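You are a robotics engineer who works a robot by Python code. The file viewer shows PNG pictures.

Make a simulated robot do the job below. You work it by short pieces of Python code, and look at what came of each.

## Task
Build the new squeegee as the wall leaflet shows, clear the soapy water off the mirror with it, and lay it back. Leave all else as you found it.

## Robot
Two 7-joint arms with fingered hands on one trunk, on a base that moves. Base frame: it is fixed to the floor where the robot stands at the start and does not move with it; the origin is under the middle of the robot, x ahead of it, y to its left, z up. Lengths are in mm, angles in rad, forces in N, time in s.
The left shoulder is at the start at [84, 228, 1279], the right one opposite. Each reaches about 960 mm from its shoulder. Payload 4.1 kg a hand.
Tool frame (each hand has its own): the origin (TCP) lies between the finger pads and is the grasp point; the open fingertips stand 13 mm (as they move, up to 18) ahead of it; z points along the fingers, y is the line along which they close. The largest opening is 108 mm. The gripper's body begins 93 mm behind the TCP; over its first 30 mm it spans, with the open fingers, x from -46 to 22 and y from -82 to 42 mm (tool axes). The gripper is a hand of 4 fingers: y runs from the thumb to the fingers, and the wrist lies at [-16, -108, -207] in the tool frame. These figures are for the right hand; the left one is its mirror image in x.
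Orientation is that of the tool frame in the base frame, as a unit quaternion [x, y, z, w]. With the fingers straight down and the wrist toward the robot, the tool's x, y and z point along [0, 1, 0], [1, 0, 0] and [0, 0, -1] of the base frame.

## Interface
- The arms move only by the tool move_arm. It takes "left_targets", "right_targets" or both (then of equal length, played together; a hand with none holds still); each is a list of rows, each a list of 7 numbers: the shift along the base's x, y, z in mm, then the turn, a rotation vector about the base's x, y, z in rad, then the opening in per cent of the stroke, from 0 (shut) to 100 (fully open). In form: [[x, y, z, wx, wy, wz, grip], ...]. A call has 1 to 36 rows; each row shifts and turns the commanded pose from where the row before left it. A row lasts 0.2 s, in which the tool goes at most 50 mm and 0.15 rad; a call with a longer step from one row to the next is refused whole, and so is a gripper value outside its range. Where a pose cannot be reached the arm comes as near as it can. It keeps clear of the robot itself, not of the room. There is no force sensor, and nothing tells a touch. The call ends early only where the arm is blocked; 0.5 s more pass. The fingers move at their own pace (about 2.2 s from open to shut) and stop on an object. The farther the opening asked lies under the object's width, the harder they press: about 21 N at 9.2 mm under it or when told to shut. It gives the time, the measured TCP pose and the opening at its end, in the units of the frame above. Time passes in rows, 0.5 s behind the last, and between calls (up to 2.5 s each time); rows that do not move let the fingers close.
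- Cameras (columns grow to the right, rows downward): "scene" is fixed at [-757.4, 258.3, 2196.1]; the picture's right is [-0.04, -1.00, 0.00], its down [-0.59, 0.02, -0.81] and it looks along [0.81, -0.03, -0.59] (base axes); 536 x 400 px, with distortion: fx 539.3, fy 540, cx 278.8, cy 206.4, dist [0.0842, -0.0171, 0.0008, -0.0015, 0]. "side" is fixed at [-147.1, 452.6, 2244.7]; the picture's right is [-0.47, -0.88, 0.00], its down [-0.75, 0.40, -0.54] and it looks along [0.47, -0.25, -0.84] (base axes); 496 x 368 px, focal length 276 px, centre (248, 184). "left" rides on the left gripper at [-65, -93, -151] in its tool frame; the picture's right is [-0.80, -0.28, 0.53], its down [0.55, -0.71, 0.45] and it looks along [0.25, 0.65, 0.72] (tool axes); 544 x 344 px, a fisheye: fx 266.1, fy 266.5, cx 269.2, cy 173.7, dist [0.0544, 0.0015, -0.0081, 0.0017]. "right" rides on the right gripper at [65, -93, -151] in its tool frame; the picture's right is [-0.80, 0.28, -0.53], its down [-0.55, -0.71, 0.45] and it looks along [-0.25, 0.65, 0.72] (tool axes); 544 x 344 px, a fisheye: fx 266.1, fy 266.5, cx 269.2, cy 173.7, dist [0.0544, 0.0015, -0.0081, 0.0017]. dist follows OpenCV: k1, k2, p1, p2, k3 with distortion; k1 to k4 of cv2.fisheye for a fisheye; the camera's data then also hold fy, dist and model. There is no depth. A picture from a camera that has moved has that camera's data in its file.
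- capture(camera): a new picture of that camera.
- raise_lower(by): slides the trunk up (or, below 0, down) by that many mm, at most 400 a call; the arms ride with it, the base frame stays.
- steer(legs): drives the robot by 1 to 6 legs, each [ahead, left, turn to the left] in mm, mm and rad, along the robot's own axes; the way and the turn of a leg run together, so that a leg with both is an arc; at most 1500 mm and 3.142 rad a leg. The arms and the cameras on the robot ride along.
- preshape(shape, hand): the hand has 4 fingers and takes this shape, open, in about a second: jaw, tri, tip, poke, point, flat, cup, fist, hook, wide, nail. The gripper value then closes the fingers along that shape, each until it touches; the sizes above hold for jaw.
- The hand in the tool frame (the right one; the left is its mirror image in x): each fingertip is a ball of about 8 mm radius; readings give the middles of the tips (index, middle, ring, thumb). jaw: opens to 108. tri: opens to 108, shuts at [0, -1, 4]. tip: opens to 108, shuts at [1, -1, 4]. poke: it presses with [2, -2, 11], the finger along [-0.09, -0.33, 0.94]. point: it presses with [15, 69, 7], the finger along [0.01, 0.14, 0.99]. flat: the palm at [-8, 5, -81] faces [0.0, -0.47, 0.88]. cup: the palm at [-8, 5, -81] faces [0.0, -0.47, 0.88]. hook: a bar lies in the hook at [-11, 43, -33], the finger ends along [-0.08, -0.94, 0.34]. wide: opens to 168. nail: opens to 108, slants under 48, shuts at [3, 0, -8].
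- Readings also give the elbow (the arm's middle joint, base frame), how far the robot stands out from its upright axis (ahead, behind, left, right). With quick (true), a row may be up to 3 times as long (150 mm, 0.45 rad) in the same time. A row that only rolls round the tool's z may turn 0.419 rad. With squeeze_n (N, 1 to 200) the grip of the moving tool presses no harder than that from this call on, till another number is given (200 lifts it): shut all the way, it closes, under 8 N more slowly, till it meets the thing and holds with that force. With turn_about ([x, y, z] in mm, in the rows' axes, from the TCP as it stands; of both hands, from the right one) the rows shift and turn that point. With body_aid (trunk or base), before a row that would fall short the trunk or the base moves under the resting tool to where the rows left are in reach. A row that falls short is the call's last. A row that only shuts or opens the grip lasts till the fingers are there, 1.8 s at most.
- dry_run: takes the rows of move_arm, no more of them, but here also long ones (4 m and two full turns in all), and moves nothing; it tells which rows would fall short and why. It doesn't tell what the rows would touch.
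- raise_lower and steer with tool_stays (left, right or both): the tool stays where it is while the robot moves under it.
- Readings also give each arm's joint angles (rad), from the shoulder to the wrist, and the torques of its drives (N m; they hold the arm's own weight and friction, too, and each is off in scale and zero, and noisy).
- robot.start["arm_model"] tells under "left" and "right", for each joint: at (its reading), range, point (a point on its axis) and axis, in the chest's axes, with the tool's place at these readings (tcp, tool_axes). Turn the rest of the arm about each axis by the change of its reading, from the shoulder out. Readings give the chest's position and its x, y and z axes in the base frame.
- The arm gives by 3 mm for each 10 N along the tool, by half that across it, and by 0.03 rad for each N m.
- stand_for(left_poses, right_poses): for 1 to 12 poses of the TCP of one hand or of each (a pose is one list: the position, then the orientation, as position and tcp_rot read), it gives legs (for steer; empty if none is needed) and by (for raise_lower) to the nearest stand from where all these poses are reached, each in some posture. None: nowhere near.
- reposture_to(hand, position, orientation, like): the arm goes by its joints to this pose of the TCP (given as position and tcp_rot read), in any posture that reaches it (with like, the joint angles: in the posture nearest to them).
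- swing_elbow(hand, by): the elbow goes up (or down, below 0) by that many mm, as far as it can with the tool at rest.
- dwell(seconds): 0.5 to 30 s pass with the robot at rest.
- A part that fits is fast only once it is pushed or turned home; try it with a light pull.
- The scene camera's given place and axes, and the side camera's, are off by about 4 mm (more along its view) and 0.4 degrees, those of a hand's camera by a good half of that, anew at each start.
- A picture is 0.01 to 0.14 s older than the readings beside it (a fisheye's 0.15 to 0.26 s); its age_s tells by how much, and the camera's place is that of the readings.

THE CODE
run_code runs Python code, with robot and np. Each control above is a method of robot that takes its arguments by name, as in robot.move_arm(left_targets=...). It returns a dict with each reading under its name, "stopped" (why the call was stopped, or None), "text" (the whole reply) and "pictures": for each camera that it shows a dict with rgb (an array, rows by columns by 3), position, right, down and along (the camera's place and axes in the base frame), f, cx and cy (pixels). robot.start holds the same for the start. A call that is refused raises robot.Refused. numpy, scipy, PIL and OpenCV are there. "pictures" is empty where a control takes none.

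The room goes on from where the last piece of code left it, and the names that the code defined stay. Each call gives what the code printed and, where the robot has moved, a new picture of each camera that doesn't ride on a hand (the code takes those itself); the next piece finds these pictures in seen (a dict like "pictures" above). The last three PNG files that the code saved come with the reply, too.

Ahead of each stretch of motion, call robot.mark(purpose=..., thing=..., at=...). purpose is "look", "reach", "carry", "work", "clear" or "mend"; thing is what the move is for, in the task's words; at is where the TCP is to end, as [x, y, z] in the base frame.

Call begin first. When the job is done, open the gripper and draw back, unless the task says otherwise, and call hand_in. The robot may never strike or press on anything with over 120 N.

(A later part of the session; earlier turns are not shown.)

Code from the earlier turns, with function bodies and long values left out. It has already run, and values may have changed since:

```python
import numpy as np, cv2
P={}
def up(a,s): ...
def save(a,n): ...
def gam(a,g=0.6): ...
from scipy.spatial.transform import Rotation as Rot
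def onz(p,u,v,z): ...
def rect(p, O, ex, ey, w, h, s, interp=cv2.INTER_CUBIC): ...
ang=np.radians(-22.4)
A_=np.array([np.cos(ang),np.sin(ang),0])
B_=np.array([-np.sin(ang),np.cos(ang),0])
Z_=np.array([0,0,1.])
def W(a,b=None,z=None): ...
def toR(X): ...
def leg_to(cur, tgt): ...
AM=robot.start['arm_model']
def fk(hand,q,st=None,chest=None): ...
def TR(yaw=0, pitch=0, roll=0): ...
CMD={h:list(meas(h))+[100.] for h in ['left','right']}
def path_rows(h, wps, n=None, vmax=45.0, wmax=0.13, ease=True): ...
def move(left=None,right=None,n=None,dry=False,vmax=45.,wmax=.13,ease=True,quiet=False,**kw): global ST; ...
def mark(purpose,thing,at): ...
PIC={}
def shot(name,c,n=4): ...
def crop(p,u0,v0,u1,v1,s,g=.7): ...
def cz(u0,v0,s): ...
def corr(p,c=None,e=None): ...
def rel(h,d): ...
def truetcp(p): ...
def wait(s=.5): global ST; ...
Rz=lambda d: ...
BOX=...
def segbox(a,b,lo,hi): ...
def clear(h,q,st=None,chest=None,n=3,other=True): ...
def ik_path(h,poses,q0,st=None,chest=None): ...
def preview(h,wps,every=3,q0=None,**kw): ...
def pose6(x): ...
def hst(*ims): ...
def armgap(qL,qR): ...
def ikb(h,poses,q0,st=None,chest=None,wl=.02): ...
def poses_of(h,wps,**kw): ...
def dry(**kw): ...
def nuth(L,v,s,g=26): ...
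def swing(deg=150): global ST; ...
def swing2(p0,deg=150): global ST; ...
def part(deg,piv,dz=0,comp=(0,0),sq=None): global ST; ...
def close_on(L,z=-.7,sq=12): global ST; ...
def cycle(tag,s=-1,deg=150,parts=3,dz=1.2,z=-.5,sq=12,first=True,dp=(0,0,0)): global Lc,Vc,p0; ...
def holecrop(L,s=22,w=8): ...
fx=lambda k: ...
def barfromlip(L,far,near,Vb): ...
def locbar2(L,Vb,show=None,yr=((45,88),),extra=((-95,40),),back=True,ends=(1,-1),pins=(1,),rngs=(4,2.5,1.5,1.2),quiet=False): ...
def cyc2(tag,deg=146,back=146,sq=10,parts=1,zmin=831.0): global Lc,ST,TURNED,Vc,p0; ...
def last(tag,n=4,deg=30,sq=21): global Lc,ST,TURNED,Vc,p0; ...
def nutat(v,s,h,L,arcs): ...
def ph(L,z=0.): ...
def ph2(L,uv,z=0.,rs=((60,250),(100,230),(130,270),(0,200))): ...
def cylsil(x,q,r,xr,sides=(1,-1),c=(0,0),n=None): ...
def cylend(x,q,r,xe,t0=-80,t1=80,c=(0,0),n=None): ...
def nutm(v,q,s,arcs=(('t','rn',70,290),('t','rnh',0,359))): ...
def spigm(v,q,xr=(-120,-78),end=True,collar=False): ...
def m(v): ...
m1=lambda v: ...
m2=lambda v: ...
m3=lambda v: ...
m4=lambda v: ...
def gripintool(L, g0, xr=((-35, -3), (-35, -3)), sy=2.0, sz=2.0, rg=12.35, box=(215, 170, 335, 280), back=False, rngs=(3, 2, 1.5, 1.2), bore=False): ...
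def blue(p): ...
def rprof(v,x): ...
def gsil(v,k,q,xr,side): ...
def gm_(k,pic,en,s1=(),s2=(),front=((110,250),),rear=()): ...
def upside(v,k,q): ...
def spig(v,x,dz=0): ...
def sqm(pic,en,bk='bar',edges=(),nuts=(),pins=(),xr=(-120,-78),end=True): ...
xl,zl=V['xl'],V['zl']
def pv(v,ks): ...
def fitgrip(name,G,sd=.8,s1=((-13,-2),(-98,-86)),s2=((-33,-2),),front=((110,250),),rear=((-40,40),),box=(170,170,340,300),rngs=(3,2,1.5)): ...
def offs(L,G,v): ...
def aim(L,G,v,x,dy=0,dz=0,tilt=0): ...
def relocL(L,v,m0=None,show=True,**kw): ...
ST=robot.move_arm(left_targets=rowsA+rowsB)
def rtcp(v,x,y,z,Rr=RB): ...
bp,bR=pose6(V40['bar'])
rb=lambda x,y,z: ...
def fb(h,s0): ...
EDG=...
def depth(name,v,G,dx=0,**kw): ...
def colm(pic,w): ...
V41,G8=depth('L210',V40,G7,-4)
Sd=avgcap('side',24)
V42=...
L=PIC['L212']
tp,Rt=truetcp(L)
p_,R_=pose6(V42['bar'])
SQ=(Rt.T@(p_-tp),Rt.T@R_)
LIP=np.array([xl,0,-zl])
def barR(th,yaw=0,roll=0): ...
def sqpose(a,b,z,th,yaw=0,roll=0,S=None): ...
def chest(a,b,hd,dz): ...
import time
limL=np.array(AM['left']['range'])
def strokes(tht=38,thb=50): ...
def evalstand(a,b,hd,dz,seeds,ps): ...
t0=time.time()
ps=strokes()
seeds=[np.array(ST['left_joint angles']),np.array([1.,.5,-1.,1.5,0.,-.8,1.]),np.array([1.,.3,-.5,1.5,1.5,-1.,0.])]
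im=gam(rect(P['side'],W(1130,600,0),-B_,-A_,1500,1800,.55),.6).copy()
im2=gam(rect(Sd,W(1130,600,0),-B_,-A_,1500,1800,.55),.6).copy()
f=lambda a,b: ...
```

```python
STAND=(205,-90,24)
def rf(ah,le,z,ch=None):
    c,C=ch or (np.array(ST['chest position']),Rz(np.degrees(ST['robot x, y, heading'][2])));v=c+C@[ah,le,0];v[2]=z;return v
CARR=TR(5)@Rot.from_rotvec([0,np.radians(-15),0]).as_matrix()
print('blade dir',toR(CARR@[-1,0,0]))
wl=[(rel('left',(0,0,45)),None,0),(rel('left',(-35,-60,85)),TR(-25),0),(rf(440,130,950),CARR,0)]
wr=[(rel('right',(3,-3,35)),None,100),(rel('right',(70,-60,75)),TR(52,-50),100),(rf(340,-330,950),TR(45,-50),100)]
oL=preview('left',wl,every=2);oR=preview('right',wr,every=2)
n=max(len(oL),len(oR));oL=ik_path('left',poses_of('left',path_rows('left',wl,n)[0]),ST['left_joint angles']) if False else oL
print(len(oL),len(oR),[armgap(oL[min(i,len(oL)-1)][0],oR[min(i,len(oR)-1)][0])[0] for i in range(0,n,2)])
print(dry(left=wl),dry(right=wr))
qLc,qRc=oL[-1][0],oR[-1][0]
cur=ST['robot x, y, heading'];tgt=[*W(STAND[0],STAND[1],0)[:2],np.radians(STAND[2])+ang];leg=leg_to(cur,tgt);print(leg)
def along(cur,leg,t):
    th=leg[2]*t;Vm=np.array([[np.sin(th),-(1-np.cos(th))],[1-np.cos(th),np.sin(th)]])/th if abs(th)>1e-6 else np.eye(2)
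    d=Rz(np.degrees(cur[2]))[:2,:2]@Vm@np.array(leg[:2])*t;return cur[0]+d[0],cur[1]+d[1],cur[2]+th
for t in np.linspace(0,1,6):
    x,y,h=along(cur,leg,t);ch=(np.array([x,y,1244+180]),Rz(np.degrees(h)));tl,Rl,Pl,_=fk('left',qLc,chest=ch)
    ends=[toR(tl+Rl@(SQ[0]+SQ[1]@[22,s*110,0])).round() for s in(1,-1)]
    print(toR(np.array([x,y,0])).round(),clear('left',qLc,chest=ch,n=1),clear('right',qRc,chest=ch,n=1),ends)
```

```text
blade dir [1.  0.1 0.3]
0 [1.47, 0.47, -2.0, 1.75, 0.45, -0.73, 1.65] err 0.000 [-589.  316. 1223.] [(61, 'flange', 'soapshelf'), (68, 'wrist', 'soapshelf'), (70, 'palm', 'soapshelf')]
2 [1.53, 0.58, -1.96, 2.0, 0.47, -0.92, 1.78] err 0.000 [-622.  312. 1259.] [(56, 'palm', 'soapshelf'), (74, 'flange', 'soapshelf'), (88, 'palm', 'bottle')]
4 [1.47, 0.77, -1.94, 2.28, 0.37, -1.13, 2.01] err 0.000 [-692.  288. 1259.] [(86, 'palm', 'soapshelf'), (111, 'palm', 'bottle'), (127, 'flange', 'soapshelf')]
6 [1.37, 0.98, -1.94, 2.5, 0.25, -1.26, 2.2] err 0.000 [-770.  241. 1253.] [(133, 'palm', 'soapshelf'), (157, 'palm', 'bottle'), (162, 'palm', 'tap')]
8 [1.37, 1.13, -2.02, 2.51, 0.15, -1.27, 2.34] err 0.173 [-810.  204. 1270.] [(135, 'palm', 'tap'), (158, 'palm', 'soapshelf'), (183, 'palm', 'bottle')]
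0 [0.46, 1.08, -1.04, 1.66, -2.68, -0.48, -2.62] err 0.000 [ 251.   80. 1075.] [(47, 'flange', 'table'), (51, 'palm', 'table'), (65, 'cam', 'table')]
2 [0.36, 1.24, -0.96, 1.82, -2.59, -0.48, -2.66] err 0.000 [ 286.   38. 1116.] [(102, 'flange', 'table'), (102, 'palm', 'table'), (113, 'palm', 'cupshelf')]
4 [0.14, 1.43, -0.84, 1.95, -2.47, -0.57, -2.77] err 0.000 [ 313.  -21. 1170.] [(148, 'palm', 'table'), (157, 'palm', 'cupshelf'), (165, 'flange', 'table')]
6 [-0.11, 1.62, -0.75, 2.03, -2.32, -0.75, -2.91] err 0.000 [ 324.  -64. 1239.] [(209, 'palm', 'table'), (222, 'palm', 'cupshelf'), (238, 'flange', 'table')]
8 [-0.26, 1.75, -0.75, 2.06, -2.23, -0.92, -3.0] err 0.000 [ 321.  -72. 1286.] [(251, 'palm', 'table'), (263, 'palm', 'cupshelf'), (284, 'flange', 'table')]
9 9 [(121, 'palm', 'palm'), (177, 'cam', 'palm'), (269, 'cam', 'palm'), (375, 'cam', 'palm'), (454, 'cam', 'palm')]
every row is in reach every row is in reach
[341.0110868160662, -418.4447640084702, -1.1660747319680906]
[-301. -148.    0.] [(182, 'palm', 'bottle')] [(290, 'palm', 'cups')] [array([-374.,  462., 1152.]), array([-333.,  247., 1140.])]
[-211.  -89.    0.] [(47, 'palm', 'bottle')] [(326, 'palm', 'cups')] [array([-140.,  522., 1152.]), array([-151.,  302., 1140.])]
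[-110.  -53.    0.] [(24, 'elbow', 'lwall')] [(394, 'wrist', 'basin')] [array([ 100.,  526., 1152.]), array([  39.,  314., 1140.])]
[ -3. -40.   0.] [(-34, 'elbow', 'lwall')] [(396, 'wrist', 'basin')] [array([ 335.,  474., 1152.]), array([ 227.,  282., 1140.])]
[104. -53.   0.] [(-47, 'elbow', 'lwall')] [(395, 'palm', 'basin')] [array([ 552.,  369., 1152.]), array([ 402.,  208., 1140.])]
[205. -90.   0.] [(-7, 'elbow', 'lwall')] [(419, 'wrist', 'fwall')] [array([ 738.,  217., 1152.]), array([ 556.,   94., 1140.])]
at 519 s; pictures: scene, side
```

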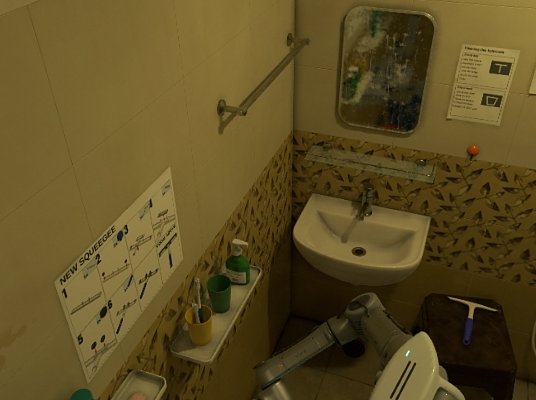

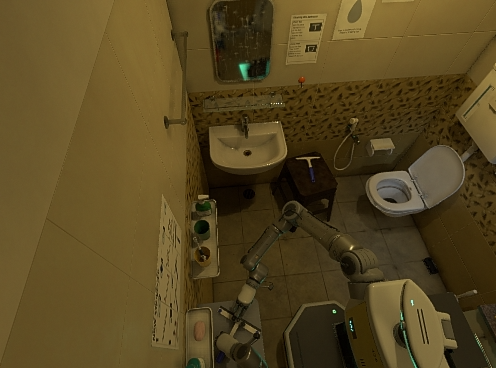

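```python
def sqpts(tl,Rl): return [tl+Rl@(SQ[0]+SQ[1]@v) for v in ([22,110,-7],[22,-110,-7],[-180,0,0])]
def sqclear(tl,Rl):
    a,b,c=sqpts(tl,Rl);return min((round(min(segbox(a,b,lo,hi),segbox((a+b)/2,c,lo,hi))-15),'sq',bn) for bn,(lo,hi) in BOX.items())
def route(cur,stands):
    legs=[]
    for s in stands:
        t=[*W(s[0],s[1],0)[:2],np.radians(s[2])+ang];legs.append(leg_to(cur,t));cur=t
    return legs
def simroute(cur,legs,qL,qR,z):
    for leg in legs:
        for t in np.linspace(0,1,5):
            x,y,h=along(cur,leg,t);ch=(np.array([x,y,z]),Rz(np.degrees(h)));tl,Rl,Pl,_=fk('left',qL,chest=ch)
            print(toR(np.array([x,y,0])).round()[:2],clear('left',qL,chest=ch,n=1),sqclear(tl,Rl),clear('right',qR,chest=ch,n=1))
        cur=(x,y,h)
wl=[(rel('left',(0,0,40)),None,0),(W(-190,365,890),TR(-30)@Rot.from_rotvec([0,np.radians(-15),0]).as_matrix(),0)]
wr=[(rel('right',(3,-3,35)),None,100),(rel('right',(70,-60,60)),TR(54,-50),100),(rf(380,-360,890),TR(52,-50),100)]
oL=preview('left',wl,every=2);oR=preview('right',wr,every=2)
qLc,qRc=oL[-1][0],oR[-1][0];print(armgap(qLc,qRc))
legs=route(cur,[(-50,-240,57),STAND]);print(legs);simroute(cur,legs,qLc,qRc,1244+170)
ch=chest(*STAND,170);tl,Rl,_,_=fk('left',qLc,chest=ch);sv=CMD['left'];CMD['left']=[tl,Rl,0]
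pT,RT=sqpose(1060,290,1600,38);rows,_=path_rows('left',[(pT,RT,0)]);p,Rm=tl,Rl;ps=[]
for r_ in rows: p=p+r_[:3];Rm=Rot.from_rotvec(r_[3:6]).as_matrix()@Rm;ps.append((p,Rm))
CMD['left']=sv
for (q,e),(p,Rm) in list(zip(ik_path('left',ps+strokes(),qLc,chest=ch),ps+strokes()))[::2]: print(q.round(2).tolist(),round(e,3),toR(fk('left',q,chest=ch)[2][3]).round(),clear('left',q,chest=ch,n=1),sqclear(p,Rm))
```

```text
0 [1.47, 0.47, -2.0, 1.74, 0.44, -0.73, 1.65] err 0.000 [-589.  316. 1222.] [(62, 'flange', 'soapshelf'), (68, 'wrist', 'soapshelf'), (71, 'palm', 'soapshelf')]
2 [1.47, 0.53, -1.92, 1.9, 0.46, -0.77, 1.76] err 0.000 [-607.  314. 1232.] [(67, 'palm', 'soapshelf'), (73, 'flange', 'soapshelf'), (100, 'wrist', 'soapshelf')]
4 [1.41, 0.55, -1.84, 2.0, 0.41, -0.81, 1.88] err 0.000 [-620.  309. 1213.] [(86, 'palm', 'soapshelf'), (105, 'flange', 'soapshelf'), (131, 'palm', 'bottle')]
0 [0.46, 1.08, -1.04, 1.66, -2.68, -0.48, -2.62] err 0.001 [ 251.   80. 1075.] [(48, 'flange', 'table'), (53, 'palm', 'table'), (66, 'cam', 'table')]
2 [0.36, 1.25, -0.98, 1.8, -2.62, -0.53, -2.65] err 0.000 [ 287.   37. 1120.] [(98, 'palm', 'table'), (101, 'flange', 'table'), (114, 'palm', 'cupshelf')]
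4 [0.2, 1.43, -0.94, 1.84, -2.57, -0.7, -2.67] err 0.000 [ 312.  -12. 1171.] [(139, 'palm', 'table'), (156, 'palm', 'cupshelf'), (167, 'flange', 'table')]
6 [0.06, 1.56, -0.92, 1.8, -2.53, -0.9, -2.7] err 0.000 [ 322.  -42. 1216.] [(197, 'palm', 'table'), (203, 'palm', 'cupshelf'), (231, 'palm', 'cups')]
7 [0.03, 1.59, -0.92, 1.79, -2.53, -0.95, -2.7] err 0.000 [ 323.  -47. 1225.] [(211, 'palm', 'table'), (214, 'palm', 'cupshelf'), (242, 'palm', 'cups')]
[(297, 'cam', 'palm'), (307, 'palm', 'palm')]
[[-18.54937579100843, -270.8131008275643, -0.5901160788099619], [295.38667107208744, -52.26781422683291, -0.5759586531581288]]
[-301. -148.] [(90, 'palm', 'soapshelf')] (71, 'sq', 'soapshelf') [(242, 'palm', 'cups')]
[-234. -157.] [(122, 'palm', 'soapshelf')] (91, 'sq', 'soapshelf') [(315, 'palm', 'cups')]
[-169. -176.] [(113, 'elbow', 'bottle')] (115, 'sq', 'cupshelf') [(360, 'wrist', 'basin')]
[-107. -203.] [(124, 'elbow', 'bottle')] (173, 'sq', 'cupshelf') [(352, 'wrist', 'basin')]
[ -50. -240.] [(203, 'elbow', 'lwall')] (252, 'sq', 'cupshelf') [(381, 'flange', 'basin')]
[ -50. -240.] [(203, 'elbow', 'lwall')] (252, 'sq', 'cupshelf') [(381, 'flange', 'basin')]
[   5. -189.] [(143, 'elbow', 'cups')] (254, 'sq', 'cupshelf') [(362, 'palm', 'basin')]
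[  67. -147.] [(120, 'elbow', 'lwall')] (250, 'sq', 'basin') [(359, 'palm', 'basin')]
[ 134. -113.] [(85, 'elbow', 'rail')] (216, 'sq', 'basin') [(363, 'wrist', 'fwall')]
[205. -90.] [(90, 'elbow', 'rail')] (189, 'sq', 'basin') [(347, 'wrist', 'fwall')]
[1.41, 0.57, -1.82, 2.01, 0.41, -0.83, 1.91] 0.001 [ 493.  392. 1390.] [(82, 'elbow', 'rail')] (186, 'sq', 'glass')
[1.43, 0.65, -1.73, 2.05, 0.43, -0.93, 2.03] 0.0 [ 478.  413. 1410.] [(50, 'elbow', 'rail')] (145, 'sq', 'glass')
[1.47, 0.71, -1.64, 2.06, 0.47, -1.03, 2.15] 0.0 [ 466.  427. 1433.] [(26, 'elbow', 'rail')] (157, 'sq', 'mirror')
[1.51, 0.75, -1.56, 2.02, 0.54, -1.14, 2.27] 0.0 [ 462.  430. 1457.] [(15, 'elbow', 'rail')] (105, 'sq', 'mirror')
[1.57, 0.75, -1.49, 1.94, 0.61, -1.25, 2.38] 0.0 [ 464.  425. 1480.] [(12, 'upper', 'rail')] (72, 'sq', 'mirror')
[1.64, 0.72, -1.43, 1.81, 0.69, -1.35, 2.46] 0.0 [ 473.  410. 1503.] [(23, 'elbow', 'rail')] (47, 'sq', 'mirror')
[1.71, 0.66, -1.39, 1.6, 0.76, -1.43, 2.52] 0.0 [ 489.  384. 1526.] [(45, 'elbow', 'rail')] (30, 'sq', 'mirror')
[1.79, 0.57, -1.37, 1.33, 0.82, -1.48, 2.54] 0.0 [ 508.  345. 1547.] [(79, 'elbow', 'rail')] (21, 'sq', 'mirror')
[1.88, 0.36, -1.4, 0.84, 0.89, -1.34, 2.37] 0.0 [ 541.  264. 1555.] [(108, 'palm', 'mirror')] (-15, 'sq', 'mirror')
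[1.54, 0.34, -1.53, 1.05, 0.71, -1.31, 2.63] 0.001 [ 545.  305. 1423.] [(112, 'palm', 'mirror')] (-15, 'sq', 'mirror')
[1.42, 0.08, -1.62, 0.82, 0.68, -1.26, 2.7] 0.0 [ 558.  225. 1345.] [(92, 'palm', 'glass')] (-15, 'sq', 'mirror')
[1.73, 0.27, -1.43, 1.04, 0.78, -1.46, 2.6] 0.001 [ 558.  258. 1491.] [(111, 'palm', 'mirror')] (-15, 'sq', 'mirror')
at 519 s; pictures: none, as the robot has not moved
```

```python
def interp(p0,R0_,wps,h='left'):
    sv=CMD[h];CMD[h]=[p0,R0_,0];rows,_=path_rows(h,wps);CMD[h]=sv;p,Rm=p0,R0_;ps=[]
    for r_ in rows: p=p+r_[:3];Rm=Rot.from_rotvec(r_[3:6]).as_matrix()@Rm;ps.append((p,Rm))
    return ps
for S_ in [(205,-90,24),(230,-170,28),(250,-200,30),(240,-200,22),(220,-150,18)]:
    ch=chest(*S_,170);tl,Rl,_,_=fk('left',qLc,chest=ch)
    ps=interp(tl,Rl,[(*sqpose(1000,250,1420,45,yaw=-15),0),(*sqpose(1060,290,1600,38),0)]);ps+=interp(*ps[-1],[(*s,0) for s in strokes()])
    o=ik_path('left',ps,qLc,chest=ch)
    print(S_,'err',round(max(e for q,e in o),3),'margin',np.min([np.minimum(q-limL[:,0],limL[:,1]-q) for q,e in o],0).round(2).tolist(),min(clear('left',q,chest=ch,n=1)[0] for q,e in o))
```

```text
(205, -90, 24) err 0.001 margin [1.06, 0.51, 0.74, 0.47, 2.0, 0.51, 0.3] (4, 'elbow', 'rail')
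(230, -170, 28) err 0.001 margin [1.08, 0.6, 0.74, 0.47, 1.96, 0.62, 0.33] (54, 'elbow', 'rail')
(250, -200, 30) err 0.001 margin [1.09, 0.65, 0.74, 0.47, 1.95, 0.63, 0.33] (73, 'elbow', 'rail')
(240, -200, 22) err 0.001 margin [1.14, 0.85, 0.74, 0.41, 1.98, 0.57, 0.26] (60, 'upper', 'rail')
(220, -150, 18) err 0.001 margin [1.14, 0.84, 0.74, 0.39, 2.01, 0.5, 0.23] (28, 'upper', 'rail')
at 519 s; pictures: none, as the robot has not moved
```

```python
STAND=(220,-215,32);ch=chest(*STAND,170);tl,Rl,_,_=fk('left',qLc,chest=ch)
ps=interp(tl,Rl,[(*sqpose(1040,290,1590,38),0)]);ps+=interp(*ps[-1],[(*s,0) for s in strokes()])
o=ik_path('left',ps,qLc,chest=ch)
print('err',round(max(e for q,e in o),3),'margin',np.min([np.minimum(q-limL[:,0],limL[:,1]-q) for q,e in o],0).round(2).tolist(),min(clear('left',q,chest=ch,n=1)[0] for q,e in o))
legs=route(cur,[STAND]);print(legs);simroute(cur,legs,qLc,qRc,1244+170)
# right hand first draws off, the left eases its pull and then lifts
mark('clear','the head of the new squeegee',wr[-1][0])
move(right=[(rel('right',(2,-2,22)),None,100),(rel('right',(45,-35,50)),TR(55,-50),100)],left=[(CMD['left'][0]+bR@[3,0,0],None,0)],vmax=22,quiet=True)
wl=[(rel('left',(0,0,40)),None,0),wl[-1]];wr=[wr[-1]]
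mark('carry','the new squeegee to the mirror',wl[-1][0])
move(left=wl,right=wr,vmax=35)
wait(.5)
L=shot('L213','left',6);save(up(gam(L['rgb'],.7),2),'a.png')
```

```text
err 0.013 margin [0.83, 0.36, 0.08, 0.38, 1.13, 0.74, 0.18] (92, 'palm', 'glass')
[[199.74844595772382, -511.8079776571645, -1.0264483918085443]]
[-301. -148.] [(90, 'palm', 'soapshelf')] (71, 'sq', 'soapshelf') [(242, 'palm', 'cups')]
[-169. -114.] [(69, 'palm', 'cups')] (60, 'sq', 'cupshelf') [(323, 'palm', 'cups')]
[ -32. -113.] [(82, 'elbow', 'lwall')] (108, 'sq', 'cupshelf') [(310, 'wrist', 'basin')]
[ 101. -148.] [(112, 'elbow', 'lwall')] (244, 'sq', 'cupshelf') [(318, 'palm', 'basin')]
[ 220. -215.] [(168, 'elbow', 'rail')] (190, 'sq', 'basin') [(279, 'wrist', 'fwall')]
rows 8 clock 523.0
left pos [-190.8  363.1  885.8] err [-0.8 -1.9 -4.2] rot err mrad [0.6 0.6 6.2] gap 10.8 elbow [-623.   308.7 1208.6] q [1.391, 0.545, -1.841, 2.009, 0.384, -0.831, 1.892]
   tips [[-7.9, 6.0, 2.0], [11.0, 7.5, 1.3], [27.0, 8.6, 0.6], [-1.3, -3.2, -1.6]] tq [21.3, 5.14, 9.22, 1.55, -1.03, 0.28, 0.09]
right pos [ 56.2 238.6 892.1] err [-1.1 -0.1  2.1] rot err mrad [-1.4 -2.6  3.1] gap 0.1 elbow [ 321.1  -48.2 1228.8] q [0.026, 1.593, -0.922, 1.799, -2.524, -0.944, -2.714]
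   tips [[3.3, -0.5, 2.9], [-9.9, -3.7, -50.5], [-27.1, -7.9, -59.1], [5.7, -4.5, -43.6]] tq [6.03, 17.97, 5.64, 1.81, 0.93, -1.19, 0.08]
at 524 s; pictures: scene, side, a.png
```

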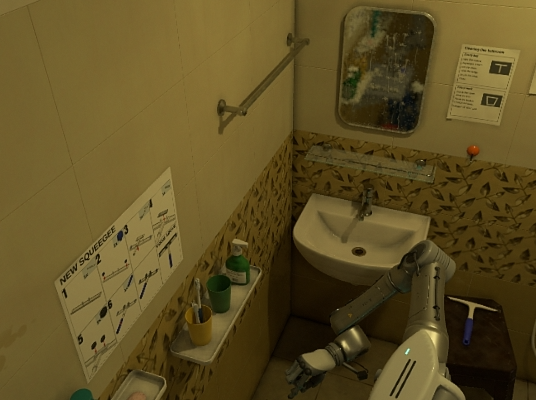

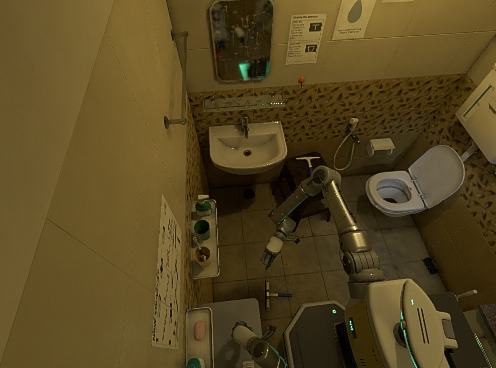

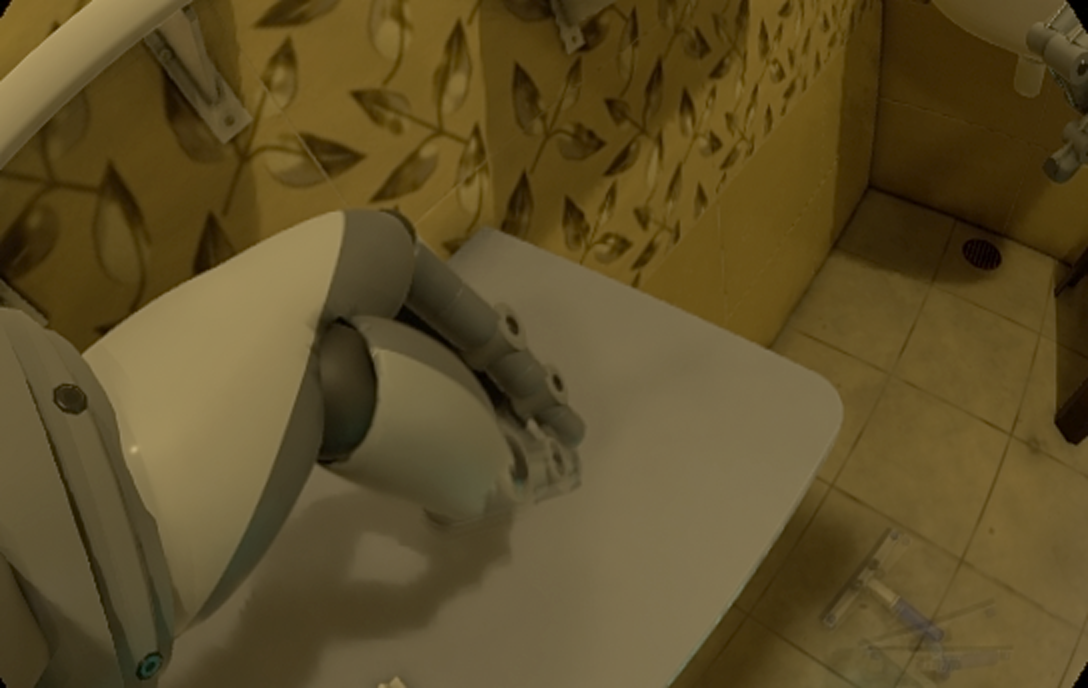

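```python
wait(1.)
L=shot('L214','left',8);Sd=shot('SD1','side',12);R=shot('R214','right',6)
print(ST['text'])
save(crop(L,380,220,544,344,8),'a.png');save(crop(Sd,230,255,330,335,12),'b.png');save(up(gam(R['rgb'],.7),2),'c.png')
```

```text
clock: 525.4
left_position: [-38.1, 408.6, 885.9]
left_tcp_rot: [0.434, 0.891, -0.057, 0.118]
left_finger_gap: 0.2
left_shape: jaw
left_fingertips: [[-8.2, 7.0, 5.3], [10.2, 1.7, 2.6], [27.3, 3.3, -0.1], [-2.9, -0.8, 1.1]]
left_joint angles: [1.391, 0.546, -1.841, 2.009, 0.384, -0.829, 1.892]
left_joint torques: [21.02, 4.74, 8.76, 1.22, -0.99, 0.23, 0.04]
left_elbow: [-458.4, 522.8, 1208.6]
right_position: [143.0, 199.2, 892.0]
right_tcp_rot: [-0.232, 0.877, 0.407, -0.108]
right_finger_gap: 0.1
right_shape: poke
right_fingertips: [[3.3, -0.5, 2.9], [-9.9, -3.7, -50.5], [-27.1, -7.9, -59.1], [5.7, -4.5, -43.6]]
right_joint angles: [0.026, 1.593, -0.923, 1.799, -2.524, -0.944, -2.714]
right_joint torques: [5.96, 18.21, 5.89, 1.97, 0.96, -1.14, 0.05]
right_elbow: [278.6, -168.6, 1230.2]
trunk travel left (down, up): [-750.0, 190.0]
robot x, y, heading: [-335.3, -22.4, 1.194]
stands out: [581.0, 289.0, 388.0, 692.0]
chest position: [-329.7, -22.3, 1244.8]
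chest axes: [[0.3678, 0.9299, -0.0031], [-0.9299, 0.3678, 0.002], [0.003, 0.0021, 1.0]]
at 525 s; pictures: scene, side, a.png, b.png, c.png
```

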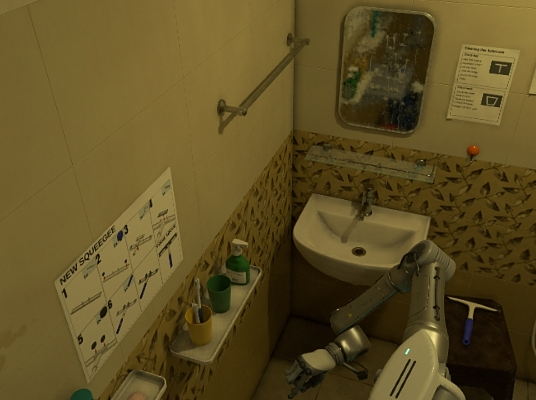

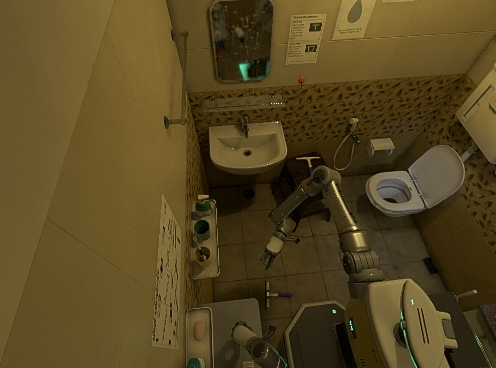

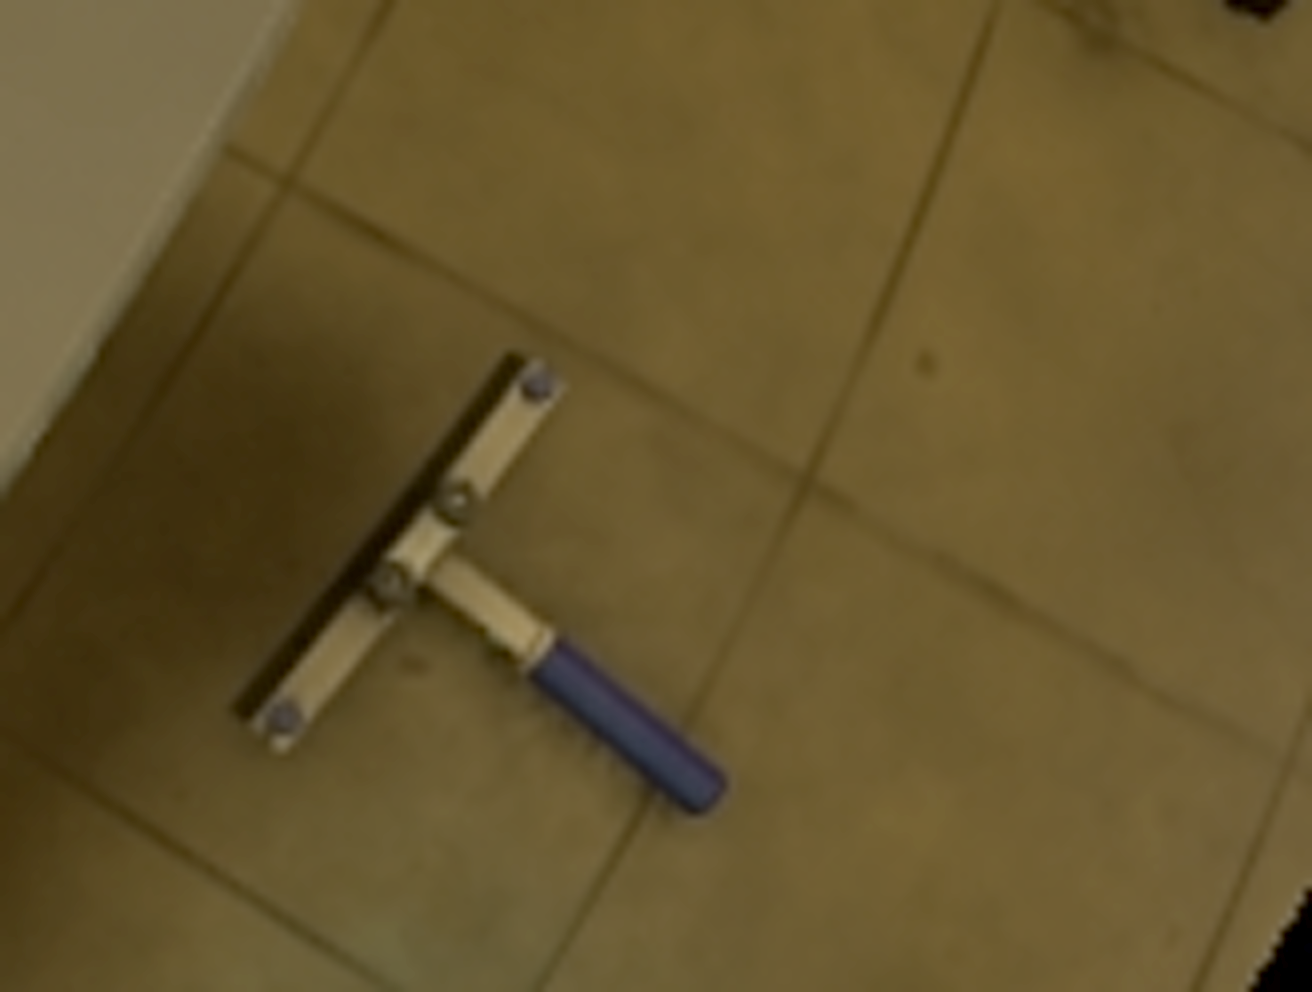

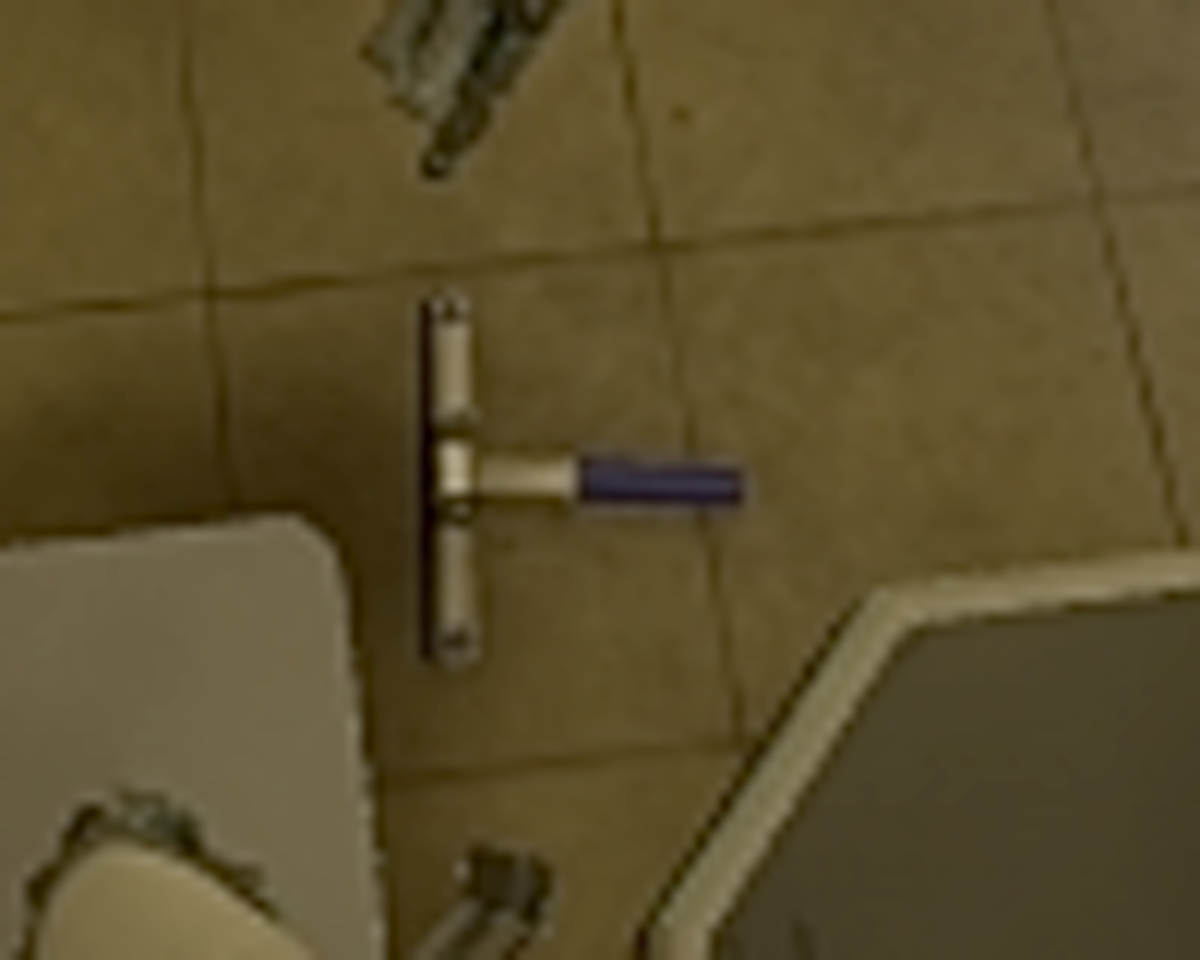

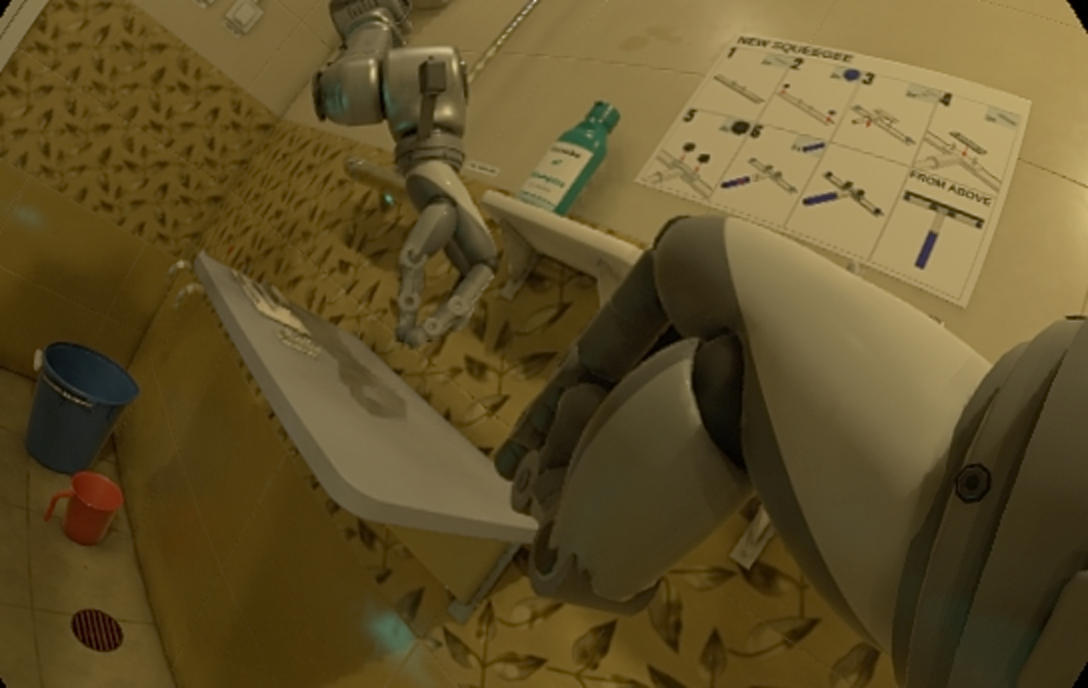

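```python
CMD['left'][2]=0
q=corr(PIC['L214']);z8=cz(380,220,8);z12=cz(230,255,12)
pl=[toR(onz(q,*z8(*uv),z)) for uv,z in (((538,383),18),((282,718),18),((712,800),13))]
ps_=[toR(onz(Sd,*z12(*uv),z)) for uv,z in (((449,311),18),((456,641),18),((743,488),13))]
print(pl,ps_,np.linalg.norm(pl[0]-pl[1]),np.linalg.norm(ps_[0]-ps_[1]))
for p3 in (pl,ps_):
    c=(p3[0]+p3[1])/2;d=c-p3[2];e=p3[1]-p3[0];print(c,np.degrees(np.arctan2(d[1],d[0])),np.degrees(np.arctan2(e[1],e[0]))%360-90,np.linalg.norm(d))
```

```text
[array([189.2, 160. ,  18. ]), array([ -8.7, 184.6,  18. ]), array([64.1, -9.9, 13. ])] [array([194., 164.,  18.]), array([ -3. , 186.4,  18. ]), array([68.7, -7.8, 13. ])] 199.40165666836967 198.27909194803814
[ 90.3 172.3  18. ] 81.83295172197187 82.92564974967232 184.12517438345742
[ 95.5 175.2  18. ] 81.67351749102032 83.53995096165255 184.98123449762886
at 525 s; pictures: none, as the robot has not moved
```

```python
FB=np.array([92,173,8.6,0,0,np.radians(82.7)]);fp,fR=pose6(FB)
pF=fp+fR@[-34,0,7.5];RF=TR(82.7)
BOX['floor']=([-2000,-1300,-100],[1200,600,0])
STOOL=[(595,-115),(650,-440),(1010,-380),(960,0)]
def stooldist(a,b):
    P_=np.array(STOOL,float);x=np.array([a,b]);return min(np.linalg.norm(x-(p+np.clip((x-p)@(q-p)/((q-p)@(q-p)),0,1)*(q-p))) for p,q in zip(P_,np.roll(P_,-1,0)))
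res=[];t0=time.time()
seeds=[np.array([1.0,.6,-1.2,1.2,.4,-1.3,2.5]),np.array([.6,.2,0.,1.2,-.7,-1.3,1.7])]
for a,b in [(-300,-150),(-300,-300),(-100,-350),(0,-450),(100,-400),(200,-400),(230,-500),(100,-500),(-400,0),(-450,-150)]:
  for hd in (30,60,90,110):
    for dz in (-500,-650):
        ch=chest(a,b,hd,dz);best=None
        for q0 in seeds:
            q,e=ikb('left',[(pF,RF)]*4,q0,chest=ch)[-1]
            mg=np.minimum(q-limL[:,0],limL[:,1]-q).min()
            if e<.004 and (best is None or mg>best[0]): best=(round(mg,2),(a,b,hd,dz),q.round(2).tolist(),clear('left',q,chest=ch,n=2),round(stooldist(a,b)))
        if best: res.append(best)
for r in sorted(res,key=lambda r:-r[0])[:25]: print(r)
print(time.time()-t0)
print(robot.stand_for(left_poses=[[*map(float,pF),*map(float,Rot.from_matrix(RF).as_quat())]])['text'])
```

```text
(np.float64(0.56), (230, -500, 30, -500), [-0.05, 0.16, 0.56, 1.03, -0.46, -1.34, 2.06], [(69, 'palm', 'floor'), (105, 'flange', 'floor')], 424)
(np.float64(0.53), (100, -500, 30, -500), [0.13, 0.12, 0.46, 0.92, -0.52, -1.43, 2.21], [(69, 'palm', 'floor'), (105, 'flange', 'floor')], 552)
(np.float64(0.48), (230, -500, 60, -500), [0.35, 0.07, 0.13, 0.65, -0.58, -1.29, 2.17], [(69, 'palm', 'floor'), (105, 'flange', 'floor')], 424)
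(np.float64(0.42), (0, -450, 30, -500), [0.22, 0.02, 0.38, 0.88, -0.57, -1.51, 2.35], [(69, 'palm', 'floor'), (105, 'flange', 'floor')], 643)
(np.float64(0.35), (100, -400, 30, -500), [-0.05, -0.06, 0.39, 1.19, -0.59, -1.51, 2.24], [(69, 'palm', 'floor'), (105, 'flange', 'floor')], 536)
(np.float64(0.35), (200, -400, 30, -500), [-0.17, -0.05, 0.51, 1.28, -0.57, -1.4, 2.11], [(69, 'palm', 'floor'), (105, 'flange', 'floor')], 437)
(np.float64(0.35), (200, -400, 60, -500), [0.11, -0.06, 0.04, 1.0, -0.65, -1.43, 2.18], [(69, 'palm', 'floor'), (105, 'flange', 'floor')], 437)
(np.float64(0.35), (230, -500, 60, -650), [0.26, -0.04, 0.28, 1.3, -0.73, -1.66, 1.77], [(69, 'palm', 'floor'), (105, 'flange', 'floor')], 424)
(np.float64(0.35), (100, -500, 60, -500), [0.67, 0.19, -1.28, 0.45, 0.69, -1.32, 2.65], [(69, 'palm', 'floor'), (105, 'flange', 'floor')], 552)
(np.float64(0.34), (200, -400, 90, -500), [0.68, -0.06, -1.53, 0.52, 0.55, -1.34, 2.62], [(69, 'palm', 'floor'), (105, 'flange', 'floor')], 437)
(np.float64(0.34), (230, -500, 30, -650), [-0.04, 0.04, 0.77, 1.58, -0.6, -1.66, 1.68], [(69, 'palm', 'floor'), (105, 'flange', 'floor')], 424)
(np.float64(0.34), (230, -500, 90, -650), [0.86, 0.21, -1.35, 0.99, 0.6, -1.66, 2.52], [(69, 'palm', 'floor'), (105, 'flange', 'floor')], 424)
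(np.float64(0.33), (-100, -350, 30, -500), [0.25, -0.08, 0.08, 0.86, -0.44, -1.65, 2.61], [(69, 'palm', 'floor'), (105, 'flange', 'floor')], 724)
(np.float64(0.33), (100, -400, 60, -500), [0.32, 0.19, -0.79, 0.95, 0.1, -1.63, 2.67], [(69, 'palm', 'floor'), (105, 'flange', 'floor')], 536)
(np.float64(0.33), (100, -500, 30, -650), [0.2, -0.07, 0.79, 1.46, -0.82, -1.68, 1.75], [(69, 'palm', 'floor'), (105, 'flange', 'floor')], 552)
(np.float64(0.28), (200, -400, 110, -650), [0.95, -0.12, -1.64, 0.98, 0.69, -1.67, 2.61], [(69, 'palm', 'floor'), (105, 'flange', 'floor')], 437)
(np.float64(0.27), (100, -500, 60, -650), [0.41, -0.12, 0.15, 1.08, -0.73, -1.73, 1.99], [(69, 'palm', 'floor'), (105, 'flange', 'floor')], 552)
(np.float64(0.26), (200, -400, 30, -650), [-0.21, -0.13, 0.56, 1.81, -0.62, -1.74, 1.8], [(69, 'palm', 'floor'), (105, 'flange', 'floor')], 437)
(np.float64(0.24), (200, -400, 60, -650), [0.04, -0.14, 0.09, 1.55, -0.77, -1.76, 1.83], [(69, 'palm', 'floor'), (105, 'flange', 'floor')], 437)
(np.float64(0.22), (0, -450, 30, -650), [0.25, -0.18, 0.65, 1.43, -0.89, -1.77, 1.92], [(69, 'palm', 'floor'), (105, 'flange', 'floor')], 643)
(np.float64(0.22), (200, -400, 90, -650), [0.33, -0.16, -0.51, 1.14, -0.54, -1.79, 2.03], [(69, 'palm', 'floor'), (105, 'flange', 'floor')], 437)
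(np.float64(0.21), (100, -400, 30, -650), [-0.04, -0.19, 0.52, 1.71, -0.76, -1.8, 1.87], [(69, 'palm', 'floor'), (105, 'flange', 'floor')], 536)
(np.float64(0.19), (100, -500, 90, -650), [1.11, -0.21, -1.94, 0.43, 1.27, -1.42, 2.55], [(69, 'palm', 'floor'), (105, 'flange', 'floor')], 552)
(np.float64(0.18), (0, -450, 60, -650), [0.45, -0.2, -0.03, 0.99, -0.66, -1.83, 2.2], [(69, 'palm', 'floor'), (105, 'flange', 'floor')], 643)
(np.float64(0.17), (100, -400, 60, -650), [0.16, -0.21, -0.01, 1.38, -0.78, -1.83, 2.0], [(69, 'palm', 'floor'), (105, 'flange', 'floor')], 536)
28.12939476966858
legs: [[-150.0, -225.0, 0.0], [0.0, 0.0, -0.524]]
by: -700.0
at 525 s; pictures: scene, side
```

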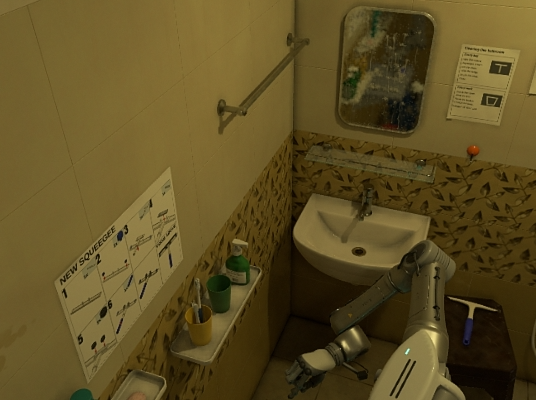

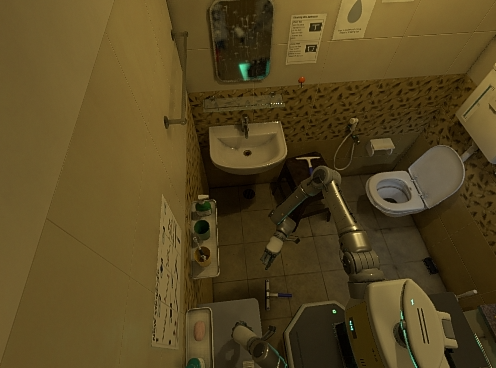

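```python
save(gam(up(P['side']['rgb'],3),.6),'a.png');save(gam(up(Sd['rgb'],3),.6),'b.png');save(hst(gam(up(P['left']['rgb'],1.5),.6),gam(up(P['right']['rgb'],1.5),.6)),'c.png')
```

```text
at 525 s; pictures: a.png, b.png, c.png
```

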